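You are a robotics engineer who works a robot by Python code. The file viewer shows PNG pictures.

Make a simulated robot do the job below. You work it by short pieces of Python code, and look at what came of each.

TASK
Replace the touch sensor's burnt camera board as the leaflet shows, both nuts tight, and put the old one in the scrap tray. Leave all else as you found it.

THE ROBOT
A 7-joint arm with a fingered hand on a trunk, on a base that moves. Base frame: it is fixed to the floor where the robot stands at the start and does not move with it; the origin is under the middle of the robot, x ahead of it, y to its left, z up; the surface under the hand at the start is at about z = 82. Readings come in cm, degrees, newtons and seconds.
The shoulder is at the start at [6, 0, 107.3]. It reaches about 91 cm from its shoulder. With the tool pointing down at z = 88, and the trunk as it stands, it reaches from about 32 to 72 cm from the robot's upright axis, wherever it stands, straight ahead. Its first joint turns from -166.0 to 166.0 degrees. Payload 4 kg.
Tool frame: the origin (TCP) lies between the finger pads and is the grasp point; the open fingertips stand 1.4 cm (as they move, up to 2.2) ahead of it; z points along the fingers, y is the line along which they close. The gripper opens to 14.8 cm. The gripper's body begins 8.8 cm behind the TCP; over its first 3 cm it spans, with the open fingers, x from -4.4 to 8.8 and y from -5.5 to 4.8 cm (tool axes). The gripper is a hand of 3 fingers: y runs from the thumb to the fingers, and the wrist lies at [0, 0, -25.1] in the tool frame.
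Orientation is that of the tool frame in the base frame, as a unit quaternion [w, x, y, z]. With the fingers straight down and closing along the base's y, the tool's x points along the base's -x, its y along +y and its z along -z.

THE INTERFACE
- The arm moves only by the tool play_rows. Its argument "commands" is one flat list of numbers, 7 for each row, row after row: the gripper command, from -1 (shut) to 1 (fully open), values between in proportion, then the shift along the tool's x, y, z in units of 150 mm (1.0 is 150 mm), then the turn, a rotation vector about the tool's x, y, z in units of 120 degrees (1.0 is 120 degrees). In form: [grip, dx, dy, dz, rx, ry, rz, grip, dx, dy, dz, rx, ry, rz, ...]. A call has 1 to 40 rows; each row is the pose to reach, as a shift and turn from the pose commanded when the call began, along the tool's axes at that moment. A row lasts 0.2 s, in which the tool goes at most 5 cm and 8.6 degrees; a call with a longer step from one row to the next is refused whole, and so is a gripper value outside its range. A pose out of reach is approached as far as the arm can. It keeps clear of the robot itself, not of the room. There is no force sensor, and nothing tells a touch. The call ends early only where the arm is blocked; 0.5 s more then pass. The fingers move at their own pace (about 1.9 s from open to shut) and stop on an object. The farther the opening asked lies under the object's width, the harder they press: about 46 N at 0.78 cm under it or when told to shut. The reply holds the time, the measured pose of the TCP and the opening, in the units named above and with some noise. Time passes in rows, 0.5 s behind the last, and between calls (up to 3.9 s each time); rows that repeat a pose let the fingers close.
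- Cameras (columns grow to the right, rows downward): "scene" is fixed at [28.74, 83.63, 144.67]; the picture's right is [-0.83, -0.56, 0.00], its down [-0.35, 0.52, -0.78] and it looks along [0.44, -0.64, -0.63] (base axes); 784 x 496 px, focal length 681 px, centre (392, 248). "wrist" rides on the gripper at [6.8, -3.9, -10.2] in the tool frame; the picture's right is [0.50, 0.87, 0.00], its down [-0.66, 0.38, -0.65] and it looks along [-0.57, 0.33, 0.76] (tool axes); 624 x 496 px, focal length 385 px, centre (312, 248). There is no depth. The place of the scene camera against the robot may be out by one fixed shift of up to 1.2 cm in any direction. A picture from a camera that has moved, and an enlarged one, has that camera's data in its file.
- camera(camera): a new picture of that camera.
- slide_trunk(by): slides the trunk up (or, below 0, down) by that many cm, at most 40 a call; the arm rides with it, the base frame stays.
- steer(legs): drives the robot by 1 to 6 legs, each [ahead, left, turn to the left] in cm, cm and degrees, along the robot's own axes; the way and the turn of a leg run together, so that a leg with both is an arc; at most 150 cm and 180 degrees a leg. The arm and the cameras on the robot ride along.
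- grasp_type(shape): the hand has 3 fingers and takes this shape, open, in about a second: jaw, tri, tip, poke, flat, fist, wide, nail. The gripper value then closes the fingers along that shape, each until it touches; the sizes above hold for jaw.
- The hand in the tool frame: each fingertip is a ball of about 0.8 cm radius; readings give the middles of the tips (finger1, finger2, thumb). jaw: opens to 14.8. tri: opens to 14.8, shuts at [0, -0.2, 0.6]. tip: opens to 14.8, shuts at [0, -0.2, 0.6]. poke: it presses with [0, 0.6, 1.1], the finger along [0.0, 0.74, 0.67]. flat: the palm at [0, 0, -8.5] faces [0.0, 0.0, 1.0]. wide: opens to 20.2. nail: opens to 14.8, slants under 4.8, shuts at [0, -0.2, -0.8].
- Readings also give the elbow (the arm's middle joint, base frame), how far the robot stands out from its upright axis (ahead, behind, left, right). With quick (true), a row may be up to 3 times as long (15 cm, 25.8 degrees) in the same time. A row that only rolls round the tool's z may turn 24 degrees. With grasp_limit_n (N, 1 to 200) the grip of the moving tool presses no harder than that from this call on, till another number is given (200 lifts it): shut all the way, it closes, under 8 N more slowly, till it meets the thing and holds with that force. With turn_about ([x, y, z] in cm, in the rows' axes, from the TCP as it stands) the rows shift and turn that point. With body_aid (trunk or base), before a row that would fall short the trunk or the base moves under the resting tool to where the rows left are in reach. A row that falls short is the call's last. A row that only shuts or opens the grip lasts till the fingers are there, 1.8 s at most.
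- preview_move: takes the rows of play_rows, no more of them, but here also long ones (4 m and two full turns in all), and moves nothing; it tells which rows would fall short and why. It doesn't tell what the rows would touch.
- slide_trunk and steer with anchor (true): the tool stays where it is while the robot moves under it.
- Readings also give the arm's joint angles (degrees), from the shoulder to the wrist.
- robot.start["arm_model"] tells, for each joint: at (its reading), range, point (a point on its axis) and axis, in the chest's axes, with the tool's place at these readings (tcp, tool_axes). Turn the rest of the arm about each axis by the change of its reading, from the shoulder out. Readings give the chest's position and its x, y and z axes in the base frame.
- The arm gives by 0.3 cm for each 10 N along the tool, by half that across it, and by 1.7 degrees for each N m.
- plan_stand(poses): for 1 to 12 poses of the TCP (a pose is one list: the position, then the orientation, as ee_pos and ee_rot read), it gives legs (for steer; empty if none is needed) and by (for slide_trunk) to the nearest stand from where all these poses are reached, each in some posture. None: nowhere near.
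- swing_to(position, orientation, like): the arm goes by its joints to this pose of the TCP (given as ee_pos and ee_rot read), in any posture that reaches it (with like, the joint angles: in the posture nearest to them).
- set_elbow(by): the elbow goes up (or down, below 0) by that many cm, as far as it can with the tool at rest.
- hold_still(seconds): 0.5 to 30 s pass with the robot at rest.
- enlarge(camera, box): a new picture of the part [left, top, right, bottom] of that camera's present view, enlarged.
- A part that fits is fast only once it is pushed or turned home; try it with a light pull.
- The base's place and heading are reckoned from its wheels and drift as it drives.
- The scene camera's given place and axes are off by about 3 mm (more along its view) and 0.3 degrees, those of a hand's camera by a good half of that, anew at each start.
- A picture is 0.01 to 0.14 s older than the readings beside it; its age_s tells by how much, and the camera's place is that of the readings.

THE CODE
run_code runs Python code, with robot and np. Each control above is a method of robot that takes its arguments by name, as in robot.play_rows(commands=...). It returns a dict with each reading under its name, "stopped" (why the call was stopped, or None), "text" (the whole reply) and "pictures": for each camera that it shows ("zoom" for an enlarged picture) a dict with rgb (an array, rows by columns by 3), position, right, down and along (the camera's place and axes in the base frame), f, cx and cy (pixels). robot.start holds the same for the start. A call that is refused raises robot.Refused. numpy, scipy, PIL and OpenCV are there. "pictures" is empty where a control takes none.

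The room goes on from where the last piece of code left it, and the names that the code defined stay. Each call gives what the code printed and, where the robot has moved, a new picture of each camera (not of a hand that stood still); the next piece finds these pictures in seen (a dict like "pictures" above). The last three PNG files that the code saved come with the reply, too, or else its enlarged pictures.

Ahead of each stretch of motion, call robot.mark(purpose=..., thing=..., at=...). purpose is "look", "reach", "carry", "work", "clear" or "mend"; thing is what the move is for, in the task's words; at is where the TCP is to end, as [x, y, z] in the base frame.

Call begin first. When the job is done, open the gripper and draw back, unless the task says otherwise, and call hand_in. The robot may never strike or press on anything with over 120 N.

Request:
begin()

```text
The code runs in /workdir/runs/start0.
time_s: 0.0
ee_pos: [43.96, -14.23, 97.64]
ee_rot: [0.0, 0.0, 1.0, 0.0]
grip_width: 14.8
shape: jaw
fingertips: [[7.11, 4.07, 0.6], [-7.1, 4.04, 0.54], [-0.02, -8.2, 0.64]]
joint angles: [18.3, 15.0, -2.6, 111.2, 0.9, 53.8, -111.3]
elbow: [17.75, -4.03, 138.81]
trunk travel left (down, up): [-50.8, 8.2]
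robot x, y, heading: [-0.16, -0.25, 0.1]
stands out: [52.2, 28.5, 33.7, 26.1]
chest position: [-0.03, -0.03, 107.21]
chest axes: [[1.0, 0.0, 0.0], [0.0, 1.0, 0.0], [0.0, 0.0, 1.0]]
at 0 s; pictures: scene, wrist
```

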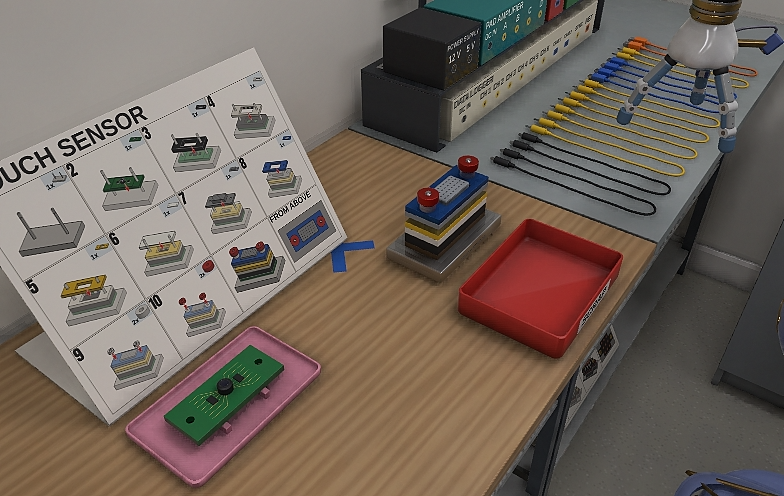

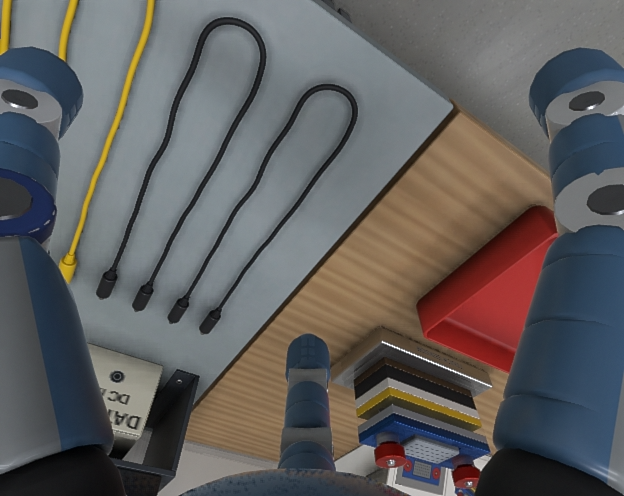

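```python
from PIL import Image
import json
def save(p,name):
    Image.fromarray(np.asarray(p['rgb']).astype('uint8')).save(name)
for k,v in robot.start.items():
    if k!='pictures': print(k, v)
for k,v in robot.start['pictures'].items():
    print(k,{a:b for a,b in v.items() if a!='rgb'})
r=robot.enlarge(camera='scene',box=[0,40,360,430]); save(r['pictures']['zoom'],'a.png')
r=robot.enlarge(camera='scene',box=[375,145,515,290]); save(r['pictures']['zoom'],'b.png')
r=robot.enlarge(camera='scene',box=[115,315,335,495]); save(r['pictures']['zoom'],'c.png')
print(r['text'])
```

```text
stopped None
text time_s: 0.0
ee_pos: [43.96, -14.23, 97.64]
ee_rot: [0.0, 0.0, 1.0, 0.0]
grip_width: 14.8
shape: jaw
fingertips: [[7.11, 4.07, 0.6], [-7.1, 4.04, 0.54], [-0.02, -8.2, 0.64]]
joint angles: [18.3, 15.0, -2.6, 111.2, 0.9, 53.8, -111.3]
elbow: [17.75, -4.03, 138.81]
trunk travel left (down, up): [-50.8, 8.2]
robot x, y, heading: [-0.16, -0.25, 0.1]
stands out: [52.2, 28.5, 33.7, 26.1]
chest position: [-0.03, -0.03, 107.21]
chest axes: [[1.0, 0.0, 0.0], [0.0, 1.0, 0.0], [0.0, 0.0, 1.0]]
time_s 0.0
ee_pos [43.96, -14.23, 97.64]
ee_rot [0.0, 0.0, 1.0, 0.0]
grip_width 14.8
shape jaw
fingertips [[7.11, 4.07, 0.6], [-7.1, 4.04, 0.54], [-0.02, -8.2, 0.64]]
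joint angles [18.3, 15.0, -2.6, 111.2, 0.9, 53.8, -111.3]
elbow [17.75, -4.03, 138.81]
trunk travel left (down, up) [-50.8, 8.2]
robot x, y, heading [-0.16, -0.25, 0.1]
stands out [52.2, 28.5, 33.7, 26.1]
chest position [-0.03, -0.03, 107.21]
chest axes [[1.0, 0.0, 0.0], [0.0, 1.0, 0.0], [0.0, 0.0, 1.0]]
arm_model {'at': [18.31, 15.04, -2.61, 111.21, 0.85, 53.76, -111.33], 'range': [[-164.0, 164.0], [-84.0, 118.0], [-147.0, 147.0], [2.0, 147.0], [-164.0, 164.0], [-115.0, 115.0], [-172.0, 172.0]], 'point': [[6.0, 0.0, -16.17], [6.0, 0.0, 0.02], [8.48, -0.83, 9.77], [17.58, -4.01, 31.58], [27.38, -7.78, 28.41], [43.91, -14.24, 15.41], [43.91, -14.23, 8.41]], 'axis': [[0.0, 0.0, -1.0], [0.3141, 0.9494, 0.0], [0.2464, -0.0816, 0.9657], [0.3556, 0.9346, -0.0118], [0.7514, -0.2933, -0.5911], [0.3638, 0.9315, 0.0002], [0.0002, 0.0001, -1.0]], 'slides': [False, False, False, False, False, False, False], 'tcp': [43.91, -14.23, -9.66], 'tool_axes': [[-1.0, 0.0001, -0.0002], [0.0001, 1.0, 0.0001], [0.0002, 0.0001, -1.0]]}
scene {'position': array([ 28.74,  83.63, 144.67]), 'right': array([-0.8281, -0.5605,  0.    ]), 'down': array([-0.3518,  0.5197, -0.7786]), 'along': array([ 0.4364, -0.6448, -0.6275]), 'f': 681.4, 'cx': 392.0, 'cy': 248.0, 'age_s': 0.094}
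wrist {'position': array([ 37.29, -18.12, 107.8 ]), 'right': array([-5.006e-01,  8.657e-01, -8.000e-04]), 'down': array([0.6547, 0.3793, 0.6539]), 'along': array([ 0.5663,  0.3268, -0.7566]), 'f': 384.7, 'cx': 312.0, 'cy': 248.0, 'age_s': 0.075}
2.76 times; it has an f, cx and cy of its own
at 0 s; pictures: a.png, b.png, c.png
```

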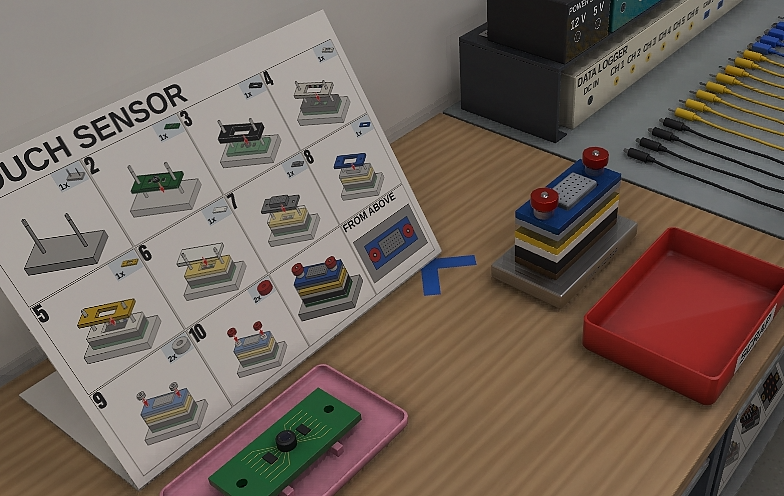

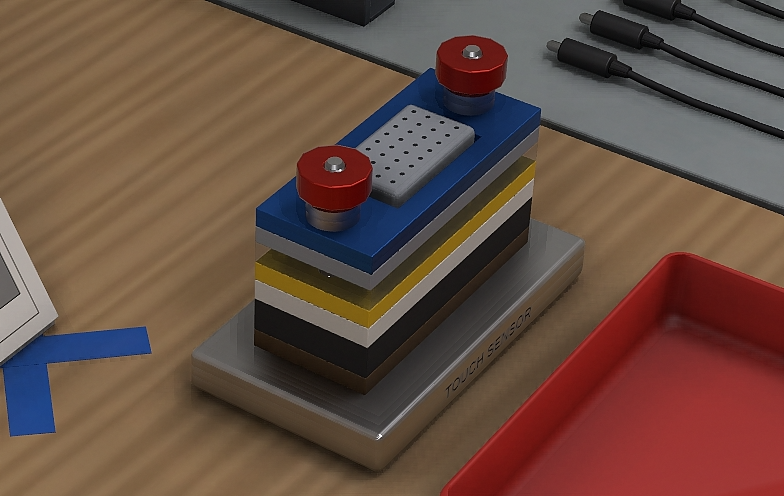

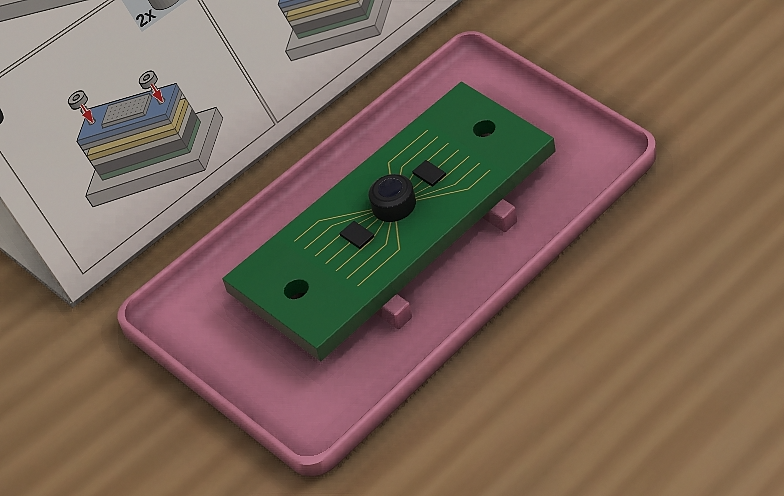

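```python
r=robot.enlarge(camera='scene',box=[10,140,170,270]); save(r['pictures']['zoom'],'a.png')
r=robot.enlarge(camera='scene',box=[150,65,300,190]); save(r['pictures']['zoom'],'b.png')
r=robot.enlarge(camera='scene',box=[40,205,210,335]); save(r['pictures']['zoom'],'c.png')
print(r['text'])
```

```text
3.82 times; it has an f, cx and cy of its own
at 0 s; pictures: a.png, b.png, c.png
```

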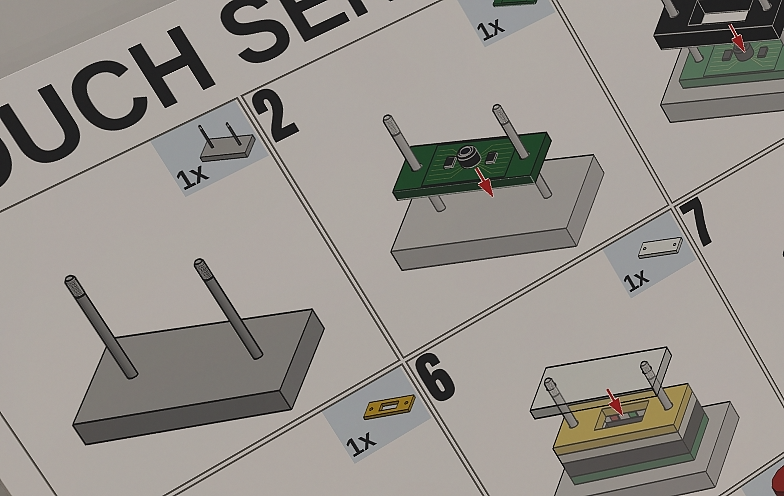

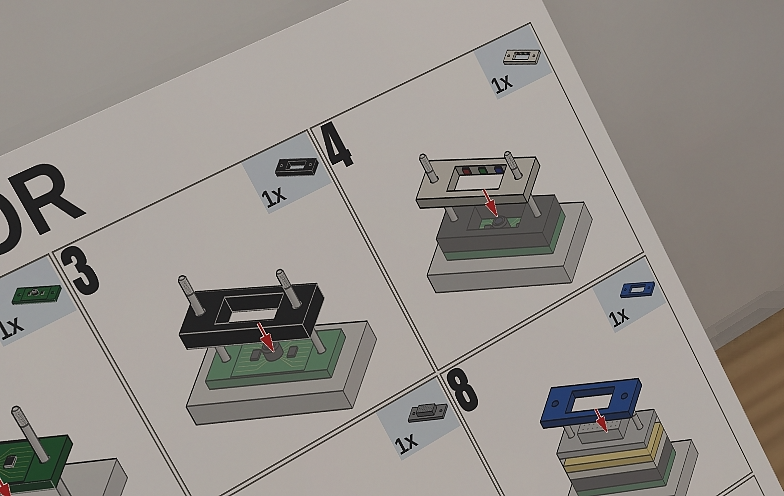

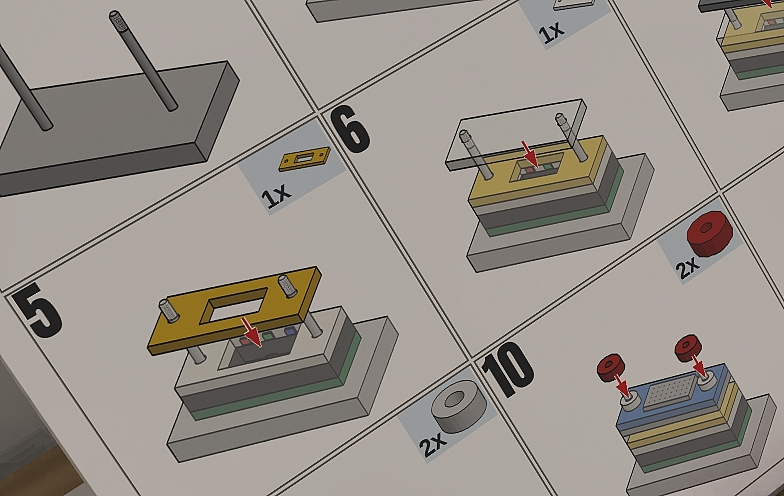

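```python
r=robot.enlarge(camera='scene',box=[180,130,320,245]); save(r['pictures']['zoom'],'a.png')
r=robot.enlarge(camera='scene',box=[215,185,350,305]); save(r['pictures']['zoom'],'b.png')
r=robot.enlarge(camera='scene',box=[70,255,250,400]); save(r['pictures']['zoom'],'c.png')
print(r['text'])
```

```text
3.42 times; it has an f, cx and cy of its own
at 0 s; pictures: a.png, b.png, c.png
```

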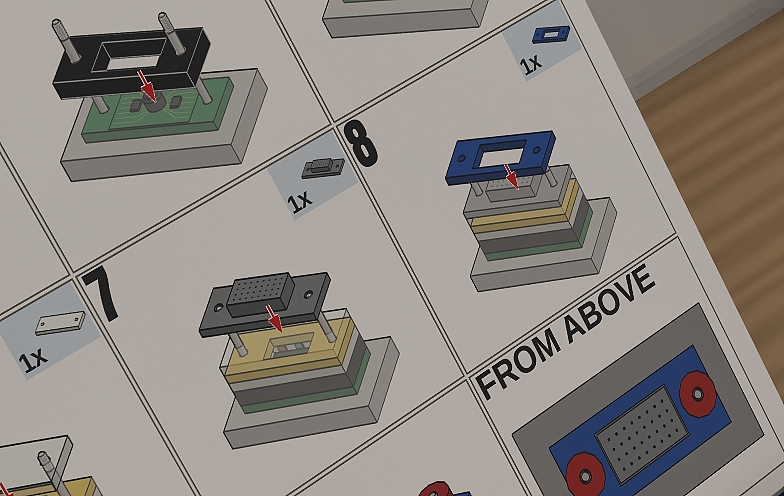

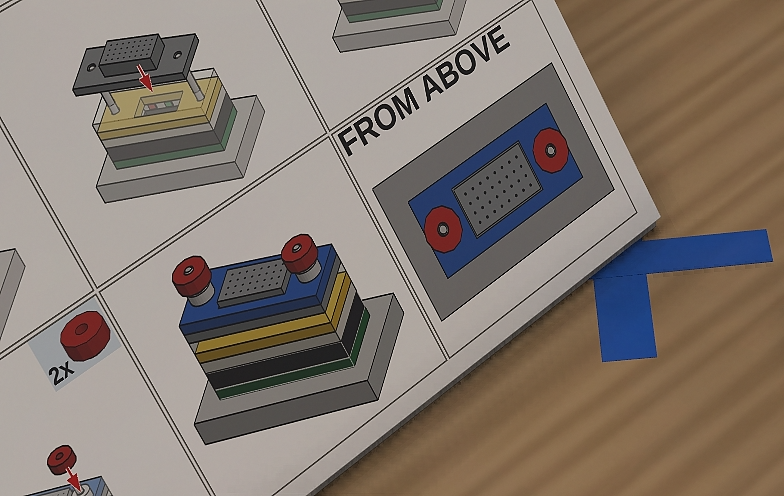

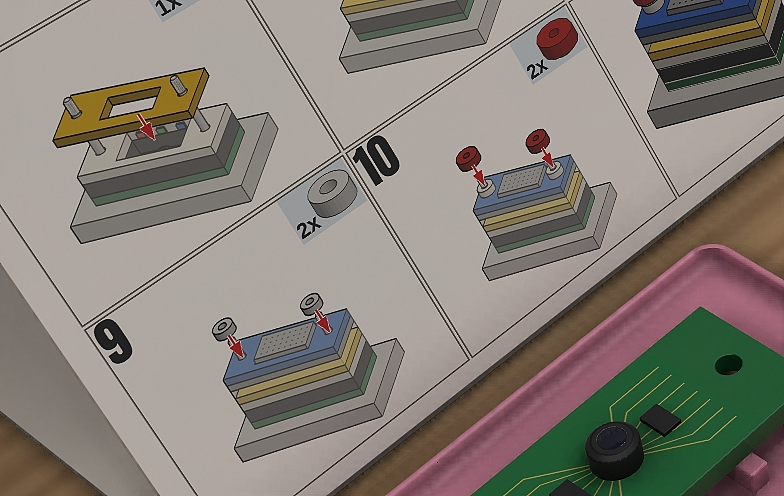

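```python
def cam(p): return {k:(np.array(v,float) if k in('position','right','down','along') else v) for k,v in p.items()}
def ray(c,u,v):
    d=np.array(c['along'])+np.array(c['right'])*(u-c['cx'])/c['f']+np.array(c['down'])*(v-c['cy'])/c['f']
    return d/np.linalg.norm(d)
def onz(c,u,v,z):
    d=ray(c,u,v); p=np.array(c['position']); return p+d*(z-p[2])/d[2]
def proj(c,P):
    q=np.array(P,float)-np.array(c['position'])
    z=q@np.array(c['along'])
    return np.stack([c['cx']+c['f']*(q@np.array(c['right']))/z, c['cy']+c['f']*(q@np.array(c['down']))/z],-1)
def tri(obs):
    A=np.zeros((3,3));b=np.zeros(3)
    for c,u,v in obs:
        d=ray(c,u,v);M=np.eye(3)-np.outer(d,d);A+=M;b+=M@np.array(c['position'])
    P=np.linalg.solve(A,b)
    res=[np.linalg.norm(np.cross(P-np.array(c['position']),ray(c,u,v))) for c,u,v in obs]
    return P,np.round(res,3)
def info(p): return {a:(np.round(b,4) if a!='rgb' else b.shape) for a,b in p.items()}
r=robot.enlarge(camera='wrist',box=[325,320,525,496]); W0=r['pictures']['zoom']; save(W0,'a.png'); print(info(W0))
r=robot.enlarge(camera='scene',box=[380,150,510,232]); S0=r['pictures']['zoom']; save(S0,'b.png'); print(info(S0))
r=robot.enlarge(camera='scene',box=[380,205,510,287]); S1=r['pictures']['zoom']; save(S1,'c.png'); print(info(S1))
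```

```text
{'position': array([ 37.29, -18.12, 107.8 ]), 'right': array([-5.006e-01,  8.657e-01, -8.000e-04]), 'down': array([0.6547, 0.3793, 0.6539]), 'along': array([ 0.5663,  0.3268, -0.7566]), 'f': np.float64(1084.2), 'cx': np.float64(-6.5), 'cy': np.float64(-202.9), 'age_s': np.float64(0.075), 'rgb': (496, 624, 3)}
{'position': array([ 28.74,  83.63, 144.67]), 'right': array([-0.8281, -0.5605,  0.    ]), 'down': array([-0.3518,  0.5197, -0.7786]), 'along': array([ 0.4364, -0.6448, -0.6275]), 'f': np.float64(4109.2), 'cx': np.float64(72.4), 'cy': np.float64(591.8), 'age_s': np.float64(0.094), 'rgb': (496, 784, 3)}
{'position': array([ 28.74,  83.63, 144.67]), 'right': array([-0.8281, -0.5605,  0.    ]), 'down': array([-0.3518,  0.5197, -0.7786]), 'along': array([ 0.4364, -0.6448, -0.6275]), 'f': np.float64(4109.2), 'cx': np.float64(72.4), 'cy': np.float64(260.1), 'age_s': np.float64(0.094), 'rgb': (496, 784, 3)}
at 0 s; pictures: a.png, b.png, c.png
```

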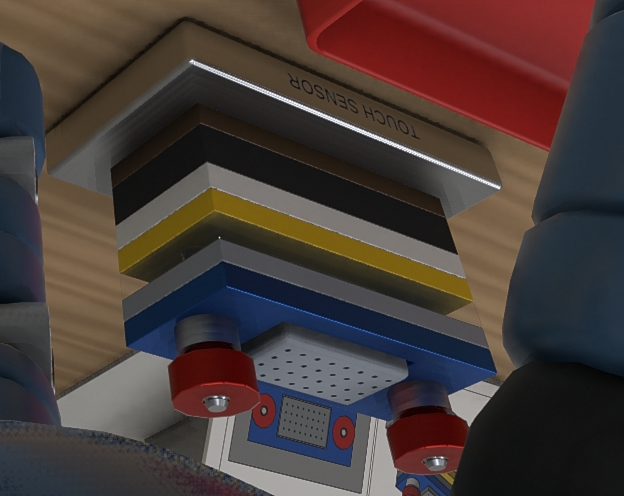

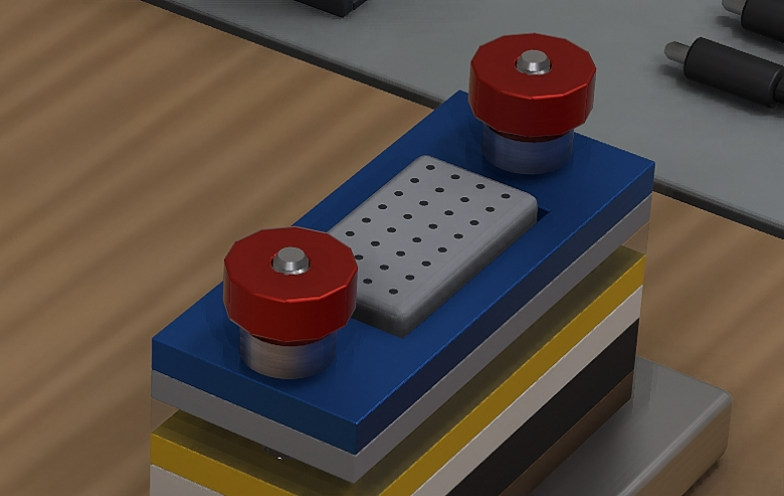

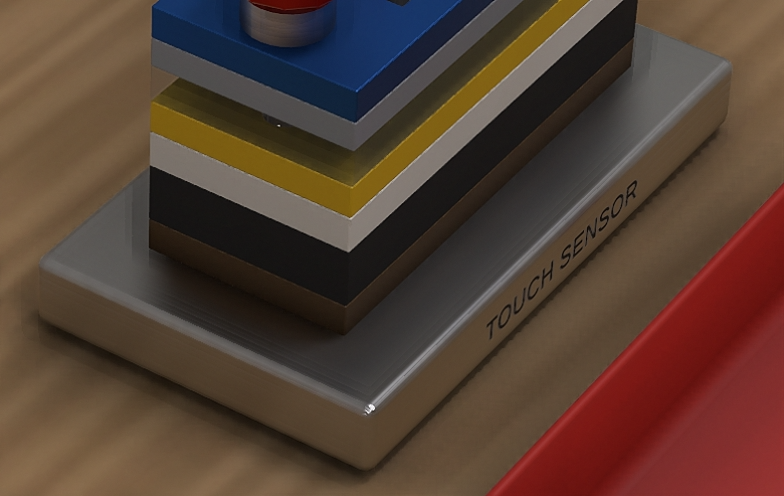

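```python
SC=robot.start['pictures']['scene']; WC=robot.start['pictures']['wrist']
np.set_printoptions(precision=2,suppress=True,linewidth=150)
print('stud +y',tri([(S0,291,256),(W0,436,465)]))
print('stud -y',tri([(S0,533,57),(W0,216,405)]))
print('blue top, -x,-y',tri([(S0,655,162),(W0,226,286)]))
print('blue top, -x,+y',tri([(S0,358,425),(W0,497,372)]))
print('blue top, +x,-y',tri([(S0,460,91),(W0,127,346)]))
print('yellow top -x,-y',tri([(S0,646,255),(W0,215,211)]))
print('yellow top -x,+y',tri([(S1,353,188),(W0,472,301)]))
print('board bottom -x,-y',tri([(S1,632,68),(W0,199,104)]))
print('board bottom -x,+y',tri([(S1,346,335),(W0,439,198)]))
print('base top -x,-y',tri([(S1,730,62),(W0,191,62)]))
print('base top -x,+y',tri([(S1,369,409),(W0,500,187)]))
for n,(u,v) in dict(tray1=(527,219),tray2=(622,252),tray3=(560,343),tray4=(459,291),pk1=(252,326),pk2=(322,367),pk3=(197,487),pk4=(125,430),leaf1=(346,237),leaf2=(110,424),tape=(345,250),edge1=(655,243),edge2=(490,490),edge3=(350,128)).items():
    print(n,onz(SC,u,v,82),onz(SC,u,v,84))
```

```text
stud +y (array([67.37, 18.14, 93.51]), array([0.36, 0.36]))
stud -y (array([66.99,  7.77, 93.5 ]), array([0.33, 0.33]))
blue top, -x,-y (array([64.17,  6.53, 90.92]), array([0.37, 0.37]))
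blue top, -x,+y (array([64.64, 19.66, 90.91]), array([0.38, 0.38]))
blue top, +x,-y (array([69.65,  6.34, 90.93]), array([0.37, 0.37]))
yellow top -x,-y (array([64.15,  6.59, 88.27]), array([0.38, 0.38]))
yellow top -x,+y (array([64.67, 19.64, 88.25]), array([0.39, 0.39]))
board bottom -x,-y (array([64.12,  6.65, 83.94]), array([0.39, 0.39]))
board bottom -x,+y (array([64.64, 19.67, 83.95]), array([0.38, 0.38]))
base top -x,-y (array([62.26,  4.9 , 83.81]), array([0.38, 0.38]))
base top -x,+y (array([62.91, 21.5 , 83.8 ]), array([0.35, 0.35]))
tray1 [59.03  1.6  82.  ] [58.07  4.22 84.  ]
tray2 [44.09  1.24 82.  ] [43.6   3.87 84.  ]
tray3 [44.34 23.13 82.  ] [43.84 25.06 84.  ]
tray4 [59.56 21.84 82.  ] [58.58 23.81 84.  ]
pk1 [78.26 42.51 82.  ] [76.68 43.83 84.  ]
pk2 [66.5  42.88 82.  ] [65.3  44.18 84.  ]
pk3 [67.01 62.61 82.  ] [65.79 63.28 84.  ]
pk4 [78.77 62.15 82.  ] [77.17 62.83 84.  ]
leaf1 [79.49 20.92 82.  ] [77.87 22.92 84.  ]
leaf2 [80.79 62.56 82.  ] [79.13 63.23 84.  ]
tape [77.75 23.46 82.  ] [76.18 25.38 84.  ]
edge1 [40.77 -3.55 82.  ] [40.39 -0.77 84.  ]
edge2 [42.08 46.14 82.  ] [41.65 47.33 84.  ]
edge3 [98.95 -6.06 82.  ] [96.71 -3.19 84.  ]
at 0 s; pictures: none, as the robot has not moved
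```

```python
r=robot.enlarge(camera='scene',box=[590,0,784,165]); H0=r['pictures']['zoom']; save(H0,'a.png'); print(info(H0))
r=robot.enlarge(camera='scene',box=[484,240,784,496]); save(r['pictures']['zoom'],'b.png')
r=robot.enlarge(camera='scene',box=[155,335,295,455]); B0=r['pictures']['zoom']; save(B0,'c.png'); print(info(B0))
from scipy.spatial.transform import Rotation as Rot
def Rdown(yaw):  # yaw: turn about base z from the start orientation
    return Rot.from_euler('z',yaw,degrees=True)*Rot.from_quat([0,1,0,0])
def wq(R):
    x,y,z,w=R.as_quat(); return [float(w),float(x),float(y),float(z)]
def fq(q): return Rot.from_quat([q[1],q[2],q[3],q[0]])
poses=[]
for p,yaw in [((67,8,93),0),((67,18,93),0),((67,13,104),90),((67,13,85),90),((72,53,84),90),((72,53,98),90),((52,14,86),90),((60,32,83),90)]:
    poses.append(list(p)+wq(Rdown(yaw)))
print(robot.plan_stand(poses=poses)['text'])
for P in [(0,0,0),(28,0,0),(28,26,0),(28,0,30),(28,26,30),(40,0,0),(40,30,0)]: print(P,proj(SC,P))
```

```text
{'position': array([ 28.74,  83.63, 144.67]), 'right': array([-0.83, -0.56,  0.  ]), 'down': array([-0.35,  0.52, -0.78]), 'along': array([ 0.44, -0.64, -0.63]), 'f': np.float64(2048.3), 'cx': np.float64(-394.4), 'cy': np.float64(745.5), 'age_s': np.float64(0.094), 'rgb': (496, 784, 3)}
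{'position': array([ 28.74,  83.63, 144.67]), 'right': array([-0.83, -0.56,  0.  ]), 'down': array([-0.35,  0.52, -0.78]), 'along': array([ 0.44, -0.64, -0.63]), 'f': np.float64(2816.3), 'cx': np.float64(1082.3), 'cy': np.float64(-359.6), 'age_s': np.float64(0.094), 'rgb': (496, 784, 3)}
legs: [[22.5, 45.0, 0.0]]
by: 0.0
(0, 0, 0) [756.38 656.79]
(28, 0, 0) [616.11 575.71]
(28, 26, 0) [567.74 690.9 ]
(28, 0, 30) [649.71 498.08]
(28, 26, 30) [598.15 621.24]
(40, 0, 0) [563.01 545.01]
(40, 30, 0) [500.46 670.66]
at 0 s; pictures: scene, wrist, a.png, b.png, c.png
```

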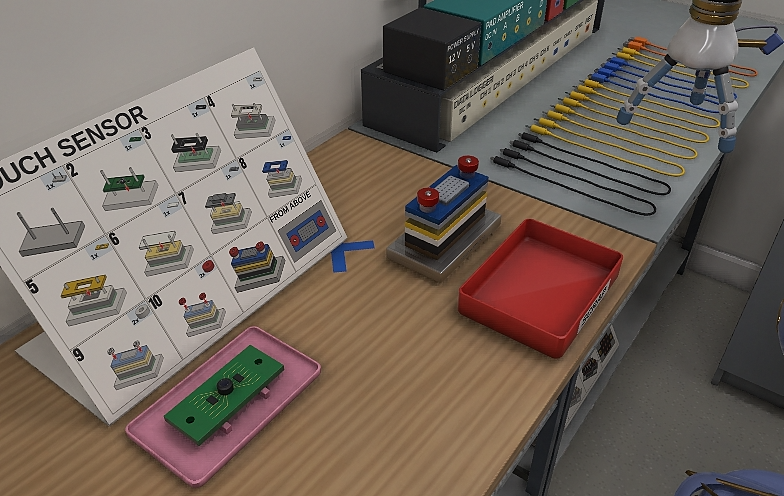

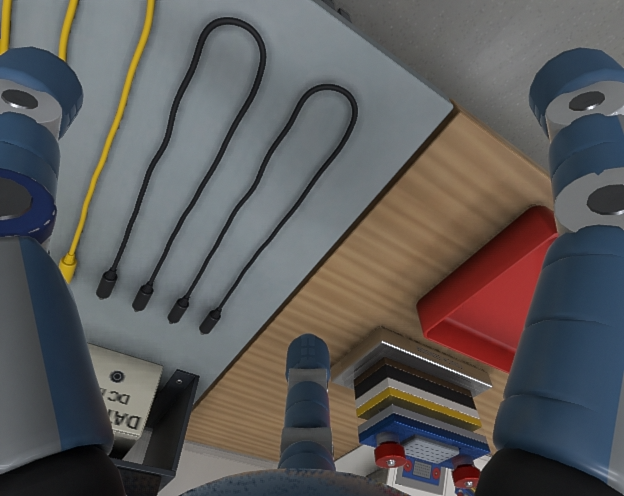

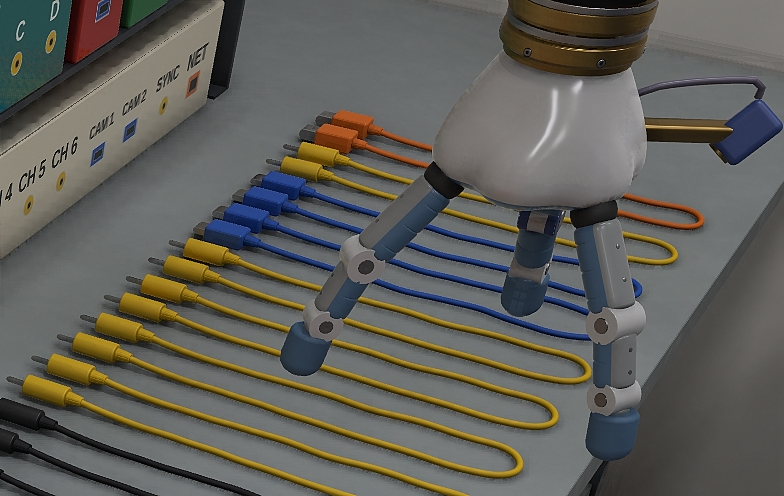

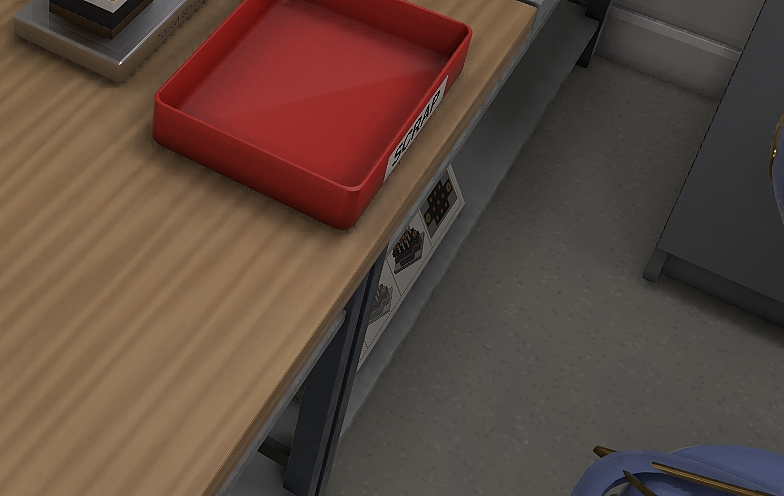

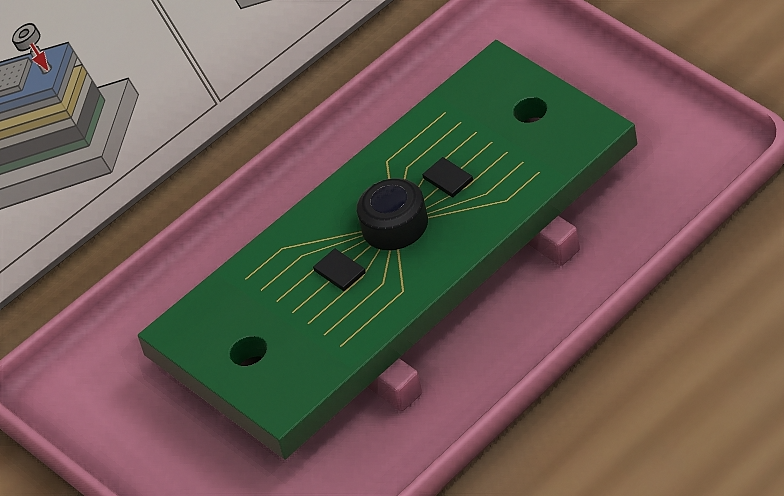

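```python
from PIL import ImageDraw
def overlay(c,pts,name,lines=(),rad=3,scale=1):
    im=Image.fromarray(np.asarray(c['rgb']).astype('uint8'))
    if scale!=1: im=im.resize((im.width*scale,im.height*scale),Image.LANCZOS)
    d=ImageDraw.Draw(im)
    for P in pts:
        u,v=proj(c,P)*scale; d.ellipse([u-rad,v-rad,u+rad,v+rad],outline=(0,255,0))
    for L in lines:
        uv=proj(c,np.array(L))*scale; d.line([tuple(x) for x in uv],fill=(255,0,255),width=1)
    im.save(name)
st=robot.start
R0=fq(st['ee_rot']); tips=[np.array(st['ee_pos'])+R0.apply(t) for t in st['fingertips']]
print(tips, proj(H0,np.array(tips)), proj(WC,np.array(tips)))
overlay(H0,tips,'a.png',rad=17); overlay(WC,tips,'b.png',rad=10)
def rowto(p0,R0,p,R,g):
    return [g]+list(R0.inv().apply(np.array(p,float)-p0)/15)+list((R0.inv()*R).as_rotvec(degrees=True)/120)
p0=np.array(st['ee_pos'])
for sh in [(8,32),(10,32)]:
    rows=[]
    for p,yaw in [((67,8,100),-40),((67,8,93),-90),((68,13,104),-90),((68,13,85),-90),((73,53,98),-90),((73,53,84),-90),((53,14,86),-90),((60,32,83),-90)]:
        rows+=rowto(p0,R0,np.array(p)-np.array([sh[0],sh[1],0]),Rdown(yaw),1)
    try: print(sh,robot.preview_move(commands=[float(x) for x in rows])['text'])
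    except robot.Refused as e: print('ref',e)
```

```text
[array([ 36.85, -10.16,  97.04]), array([ 51.06, -10.19,  97.1 ]), array([ 43.98, -22.43,  97.  ])] [[605.8  428.97]
 [303.53 344.94]
 [519.5  289.49]] [[573.03  90.18]
 [311.59 352.6 ]
 [ 54.17  90.6 ]]
(8, 32) every row is in reach
fingertips at the last pose, as now bent (base frame): [[56.1, 7.1, 82.4], [56.1, -7.1, 82.4], [43.8, 0.0, 82.4]]
(10, 32) every row is in reach
fingertips at the last pose, as now bent (base frame): [[54.1, 7.1, 82.4], [54.1, -7.1, 82.4], [41.8, 0.0, 82.4]]
at 0 s; pictures: scene, wrist, a.png, b.png
```

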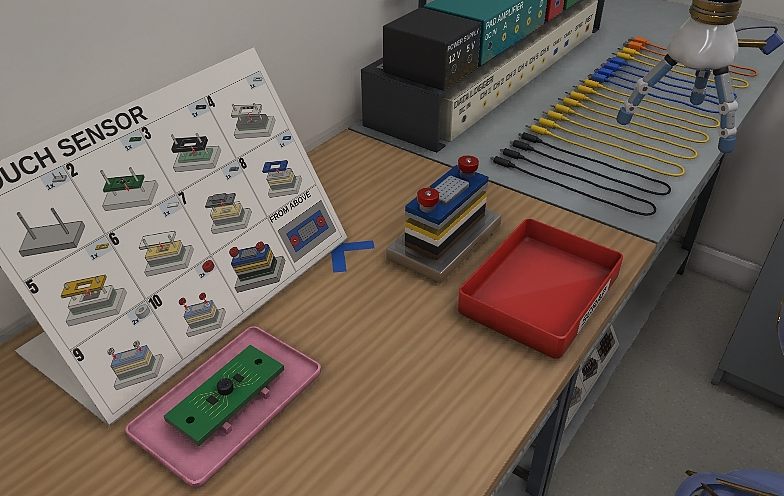

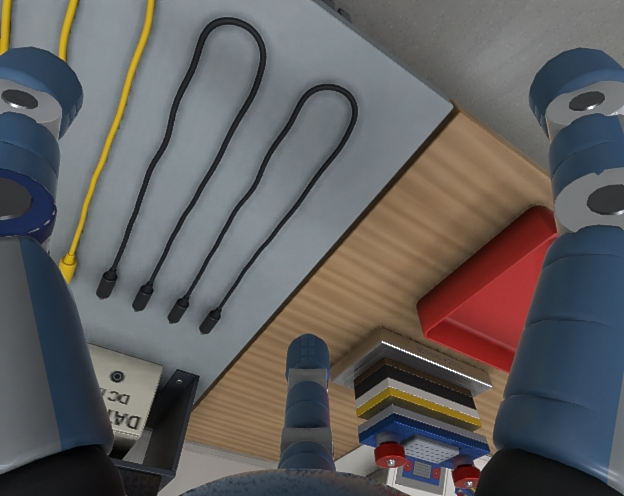

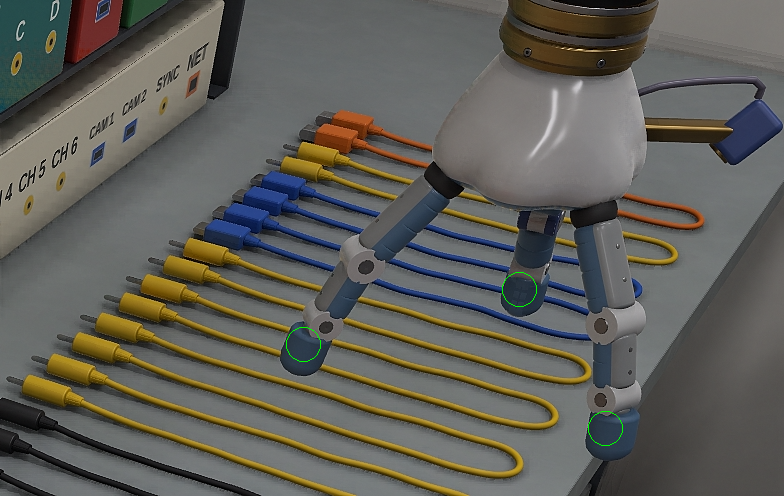

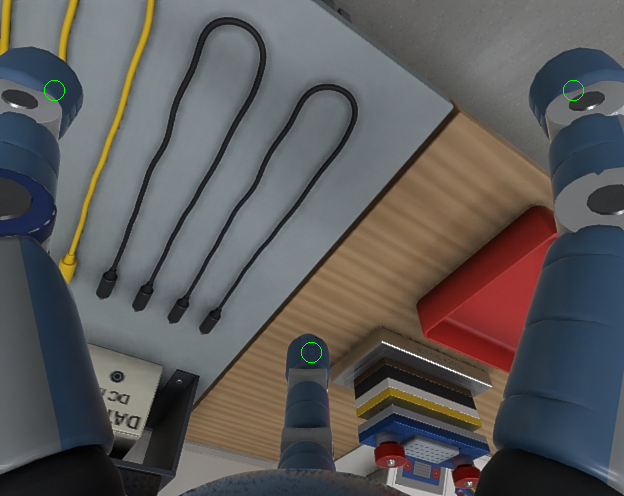

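```python
LOG=[]
def show(r):
    for k in ['time_s','ee_pos','ee_rot','grip_width','fingertips','joint angles','robot x, y, heading','stopped']:
        print(k,r.get(k),end=' | ')
    print()
robot.mark(purpose='reach',thing='nut',at=[52,18,97.6])
r=robot.steer(legs=[[8,32,0]]); print(r['text']); last=r
```

```text
time_s: 2.5
ee_pos: [52.0, 19.05, 97.62]
ee_rot: [0.0, -0.001, 1.0, 0.0]
grip_width: 14.8
shape: jaw
fingertips: [[7.11, 4.07, 0.6], [-7.1, 4.04, 0.54], [-0.02, -8.2, 0.64]]
joint angles: [18.3, 15.0, -2.6, 111.2, 0.8, 53.8, -111.3]
elbow: [25.69, 29.16, 138.98]
trunk travel left (down, up): [-50.8, 8.2]
robot x, y, heading: [7.86, 33.25, -0.1]
stands out: [52.2, 32.3, 33.8, 32.0]
chest position: [8.12, 33.21, 107.26]
chest axes: [[1.0, 0.0022, -0.0002], [-0.0022, 1.0, -0.0003], [0.0002, 0.0003, 1.0]]
at 2 s; pictures: scene, wrist
```

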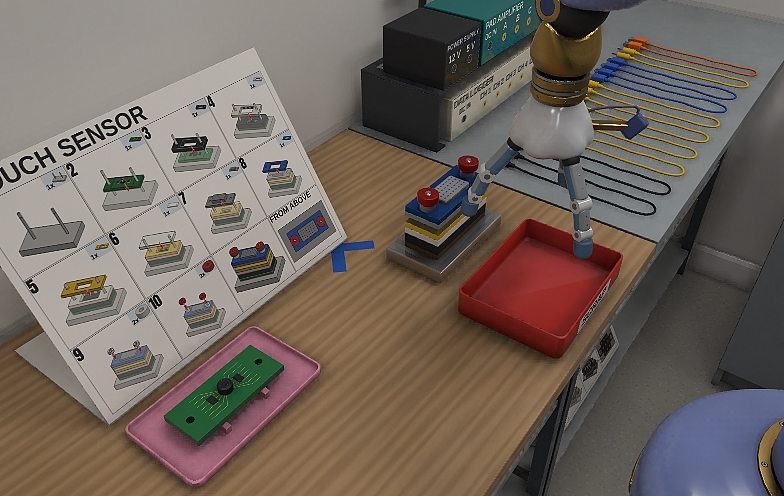

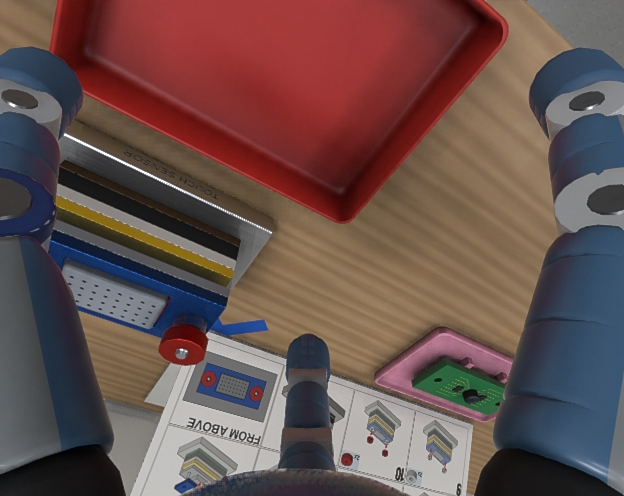

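```python
W1f=seen['wrist']
r=robot.enlarge(camera='wrist',box=[130,200,290,380]); W1=r['pictures']['zoom']; save(W1,'a.png'); print(info(W1))
r=robot.enlarge(camera='wrist',box=[370,315,520,430]); W1b=r['pictures']['zoom']; save(W1b,'b.png'); print(info(W1b))
r=robot.enlarge(camera='scene',box=[440,90,660,270]); H1=r['pictures']['zoom']; print(info(H1))
def tipsw(r): 
    R=fq(r['ee_rot']); return np.array([np.array(r['ee_pos'])+R.apply(t) for t in r['fingertips']])
overlay(H1,tipsw(last),'c.png',rad=19)
print(r['text'])
```

```text
{'position': array([ 45.36,  15.19, 107.8 ]), 'right': array([-0.5 ,  0.86, -0.  ]), 'down': array([0.65, 0.38, 0.65]), 'along': array([ 0.57,  0.33, -0.76]), 'f': np.float64(1060.1), 'cx': np.float64(593.1), 'cy': np.float64(132.3), 'age_s': np.float64(0.082), 'rgb': (496, 624, 3)}
{'position': array([ 45.36,  15.19, 107.8 ]), 'right': array([-0.5 ,  0.86, -0.  ]), 'down': array([0.65, 0.38, 0.65]), 'along': array([ 0.57,  0.33, -0.76]), 'f': np.float64(1600.4), 'cx': np.float64(-241.3), 'cy': np.float64(-269.9), 'age_s': np.float64(0.082), 'rgb': (496, 624, 3)}
{'position': array([ 28.74,  83.63, 144.67]), 'right': array([-0.83, -0.56,  0.  ]), 'down': array([-0.35,  0.52, -0.78]), 'along': array([ 0.44, -0.64, -0.63]), 'f': np.float64(1877.6), 'cx': np.float64(-43.4), 'cy': np.float64(435.4), 'age_s': np.float64(0.101), 'rgb': (496, 784, 3)}
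2.76 times; it has an f, cx and cy of its own
at 2 s; pictures: a.png, b.png, c.png
```

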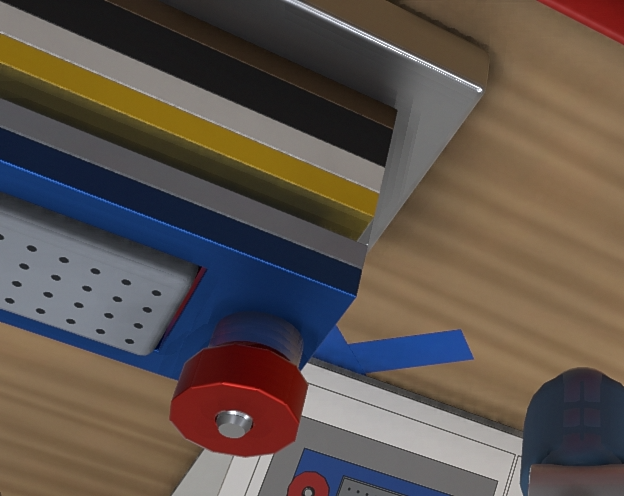

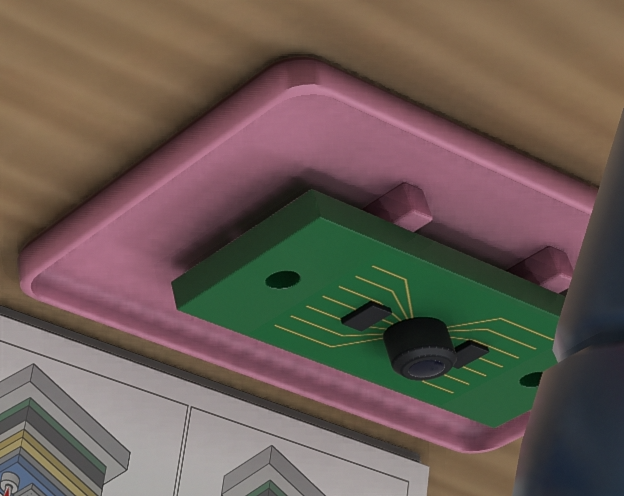

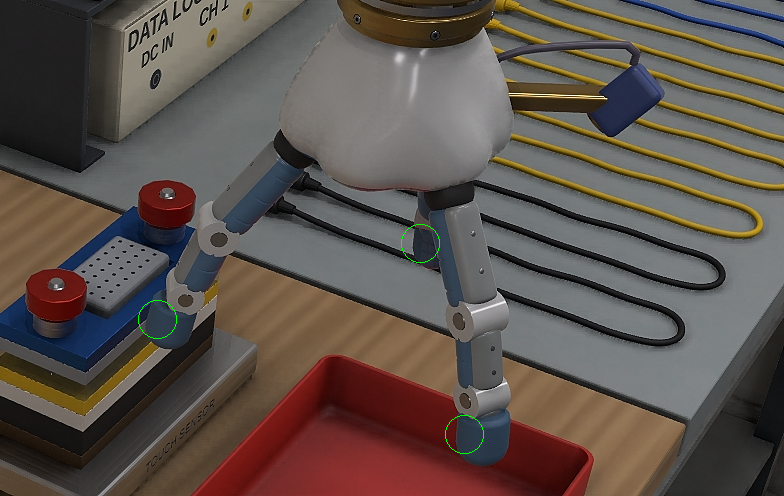

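```python
np.set_printoptions(precision=3,suppress=True,linewidth=150)
for z in (93.0,93.5,94): print(onz(W1,233,426,z))
print('blue corner',onz(W1,356,296,90.9),'board bottom',onz(W1,397,108,83.95))
print(tri([(S0,291,256),(W1,233,426)]))
for c,rr in ((WC,st),(W1f,last)):
    R=fq(rr['ee_rot']); print(R.inv().apply(c['position']-np.array(rr['ee_pos'])),R.inv().apply(c['right']),R.inv().apply(c['down']),R.inv().apply(c['along']))
def G(w): return float(np.clip(2*w/14.8-1,-1,1))
CMD=dict(p=np.array(last['ee_pos'],float),yaw=-0.12,g=1.0)
def yaw_of(r,near=None):
    x=fq(r['ee_rot']).apply([1,0,0]); y=np.degrees(np.arctan2(-x[1],-x[0]))
    if near is None: near=CMD['yaw']
    return y+360*np.round((near-y)/360)
def tilt_of(r): return np.degrees(fq(r['ee_rot']).apply([0,0,1])[:2])
def mkrows(seq):
    p0=CMD['p'];R0=Rdown(CMD['yaw']);rows=[]
    for p,yaw,g in seq:
        rows+=[float(g)]+[float(x) for x in R0.inv().apply(np.array(p,float)-p0)/15]+[0.0,0.0,float(-(yaw-CMD['yaw'])/120)]
    return rows
def seg(a,b,n,ease=True):
    out=[]
    for i in range(1,n+1):
        s=i/n
        if ease: s=0.5*s+0.5*(0.5-0.5*np.cos(np.pi*s))
        out.append((np.array(a[0],float)*(1-s)+np.array(b[0],float)*s,a[1]*(1-s)+b[1]*s,a[2]*(1-s)+b[2]*s))
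    return out
def here(): return (CMD['p'].copy(),CMD['yaw'],CMD['g'])
def play(seq,**kw):
    global last
    r=robot.play_rows(commands=mkrows(seq),**kw)
    CMD['p']=np.array(seq[-1][0],float);CMD['yaw']=float(seq[-1][1]);CMD['g']=float(seq[-1][2])
    last=r; LOG.append((dict(CMD),r))
    print('t',r['time_s'],'cmd',CMD['p'],round(CMD['yaw'],1),'| meas',r['ee_pos'],round(yaw_of(r),2),'tilt',tilt_of(r).round(2),'w',r['grip_width'],'tips',r['fingertips'],'q',r['joint angles'],'stopped',r['stopped'])
    if r['stopped'] or 'short' in r['text']: print(r['text'])
    return r
seq=seg(here(),((66.8,17.7,98.5),-235,G(5.5)),14)
print(robot.preview_move(commands=mkrows(seq))['text'])
```

```text
[69.011 18.775 93.   ]
[68.212 18.654 93.5  ]
[67.413 18.533 94.   ]
blue corner [65.48  20.168 90.9  ] board bottom [65.293 20.105 83.95 ]
(array([67.043, 18.601, 93.867]), array([0.324, 0.324]))
[  6.67  -3.89 -10.16] [0.501 0.866 0.001] [-0.655  0.379 -0.654] [-0.566  0.327  0.757]
[  6.648  -3.847 -10.18 ] [0.5   0.866 0.001] [-0.654  0.379 -0.654] [-0.567  0.326  0.756]
every row is in reach
fingertips at the last pose, as now bent (base frame): [[67.5, 9.6, 97.9], [59.3, 21.2, 97.9], [73.5, 22.5, 97.9]]
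at 2 s; pictures: scene, wrist
```

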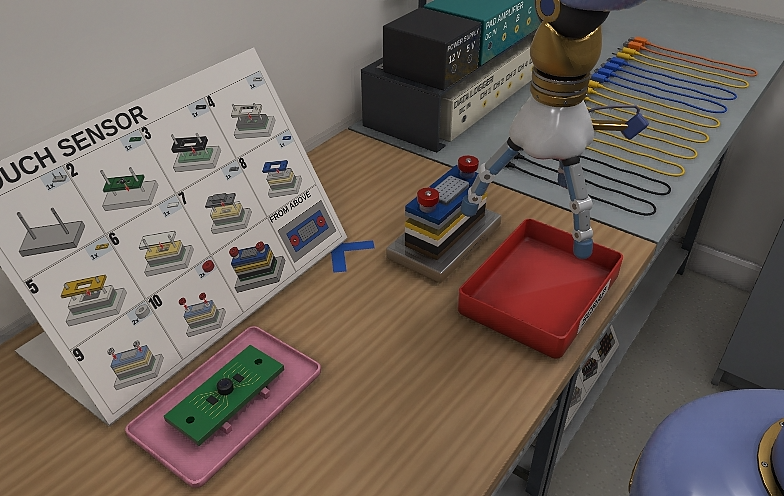

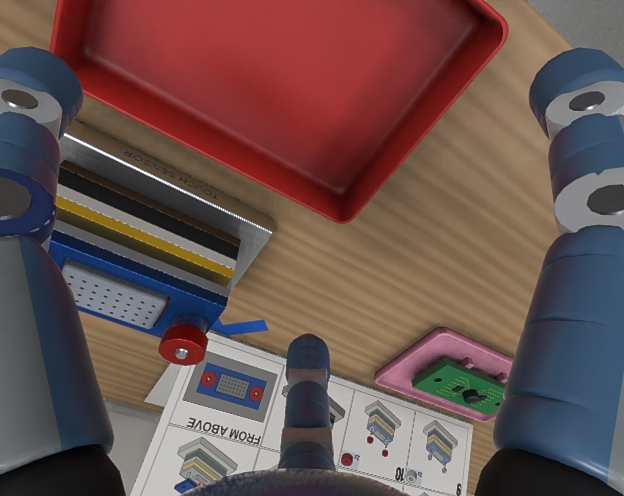

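```python
robot.mark(purpose='reach',thing='nut',at=[68.0,18.6,92.9])
seq=seg(here(),((68.0,18.6,97.5),-235,G(5.5)),14)
r=play(seq)
W2f=robot.camera(camera='wrist')['pictures']['wrist']
r=robot.enlarge(camera='scene',box=[350,90,530,290]); S2=r['pictures']['zoom']; save(S2,'a.png')
```

```text
Traceback (most recent call last):
  File "code11", line 4, in <module>
    r=play(seq)
  File "code10", line 30, in play
    r=robot.play_rows(commands=mkrows(seq),**kw)
Refused: row 1 steps farther than a row can; nothing moved
at 2 s; pictures: scene, wrist
```

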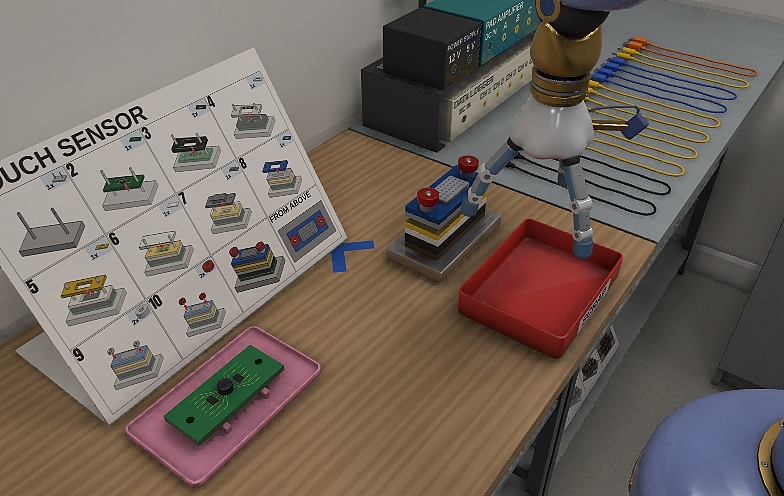

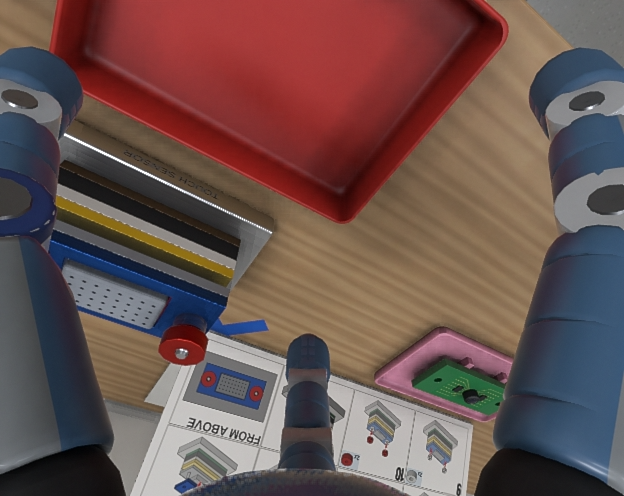

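```python
robot.mark(purpose='reach',thing='nut',at=[68.0,18.6,92.9])
seq=seg(here(),((68.0,18.6,97.5),-235,G(5.5)),16)
r=play(seq,quick=True)
W2f=robot.camera(camera='wrist')['pictures']['wrist']
r=robot.enlarge(camera='scene',box=[350,90,530,290]); S2=r['pictures']['zoom']; save(S2,'a.png')
```

```text
t 6.3 cmd [68.  18.6 97.5] -235.0 | meas [67.97, 18.61, 97.48] -234.92 tilt [-0.1   0.05] w 5.29 tips [[2.91, 1.72, 0.46], [-2.84, 1.67, 0.46], [0.02, -3.4, 0.6]] q [-9.0, 46.8, -44.2, 71.0, 31.9, 74.3, 110.8] stopped None
at 6 s; pictures: scene, wrist, a.png
```

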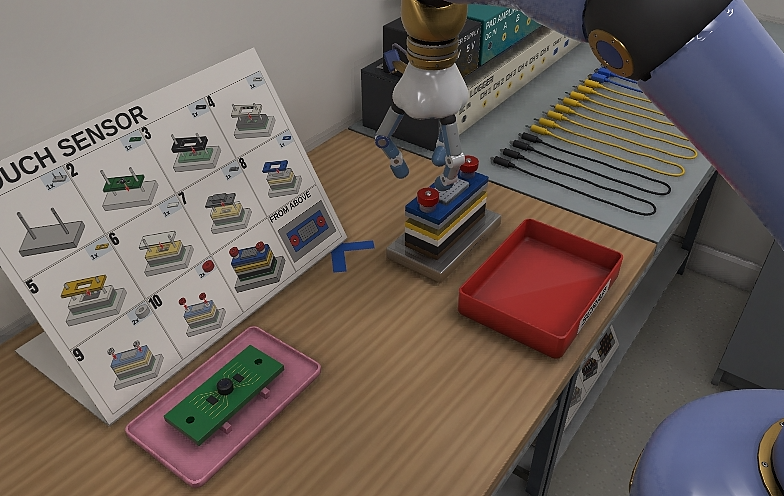

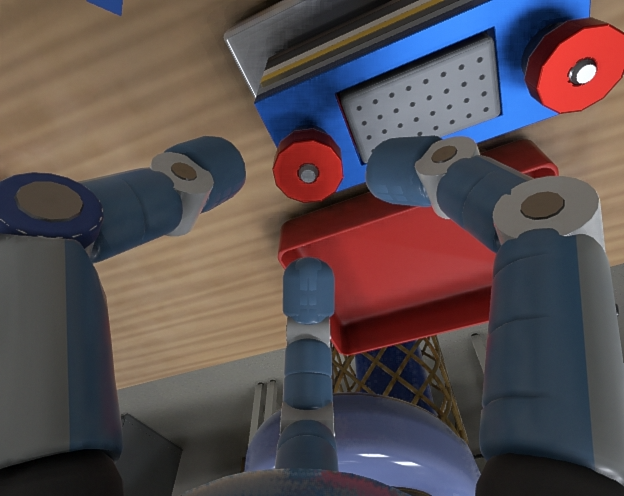

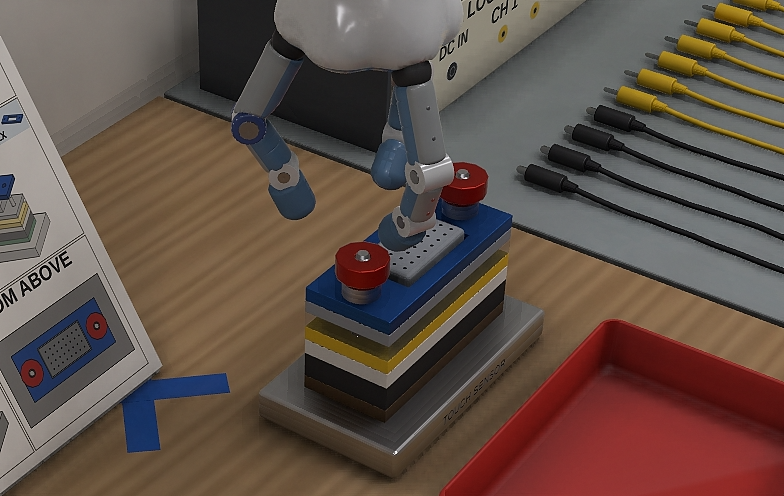

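```python
r=robot.enlarge(camera='wrist',box=[240,80,390,215]); W2=r['pictures']['zoom']; save(W2,'a.png'); print(info(W2))
r=robot.enlarge(camera='wrist',box=[474,0,624,150]); W2b=r['pictures']['zoom']; save(W2b,'b.png'); print(info(W2b))
r=robot.enlarge(camera='wrist',box=[200,0,400,160]); W2c=r['pictures']['zoom']; save(W2c,'c.png'); print(info(W2c))
```

```text
{'position': array([ 75.09,  15.29, 107.7 ]), 'right': array([-0.421, -0.907,  0.001]), 'down': array([-0.685,  0.319,  0.655]), 'along': array([-0.594,  0.275, -0.756]), 'f': np.float64(1413.4), 'cx': np.float64(301.0), 'cy': np.float64(617.2), 'age_s': np.float64(0.086), 'rgb': (496, 624, 3)}
{'position': array([ 75.09,  15.29, 107.7 ]), 'right': array([-0.421, -0.907,  0.001]), 'down': array([-0.685,  0.319,  0.655]), 'along': array([-0.594,  0.275, -0.756]), 'f': np.float64(1272.1), 'cx': np.float64(-407.7), 'cy': np.float64(820.1), 'age_s': np.float64(0.086), 'rgb': (496, 624, 3)}
{'position': array([ 75.09,  15.29, 107.7 ]), 'right': array([-0.421, -0.907,  0.001]), 'down': array([-0.685,  0.319,  0.655]), 'along': array([-0.594,  0.275, -0.756]), 'f': np.float64(1192.6), 'cx': np.float64(349.2), 'cy': np.float64(768.8), 'age_s': np.float64(0.086), 'rgb': (496, 624, 3)}
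at 6 s; pictures: a.png, b.png, c.png
```

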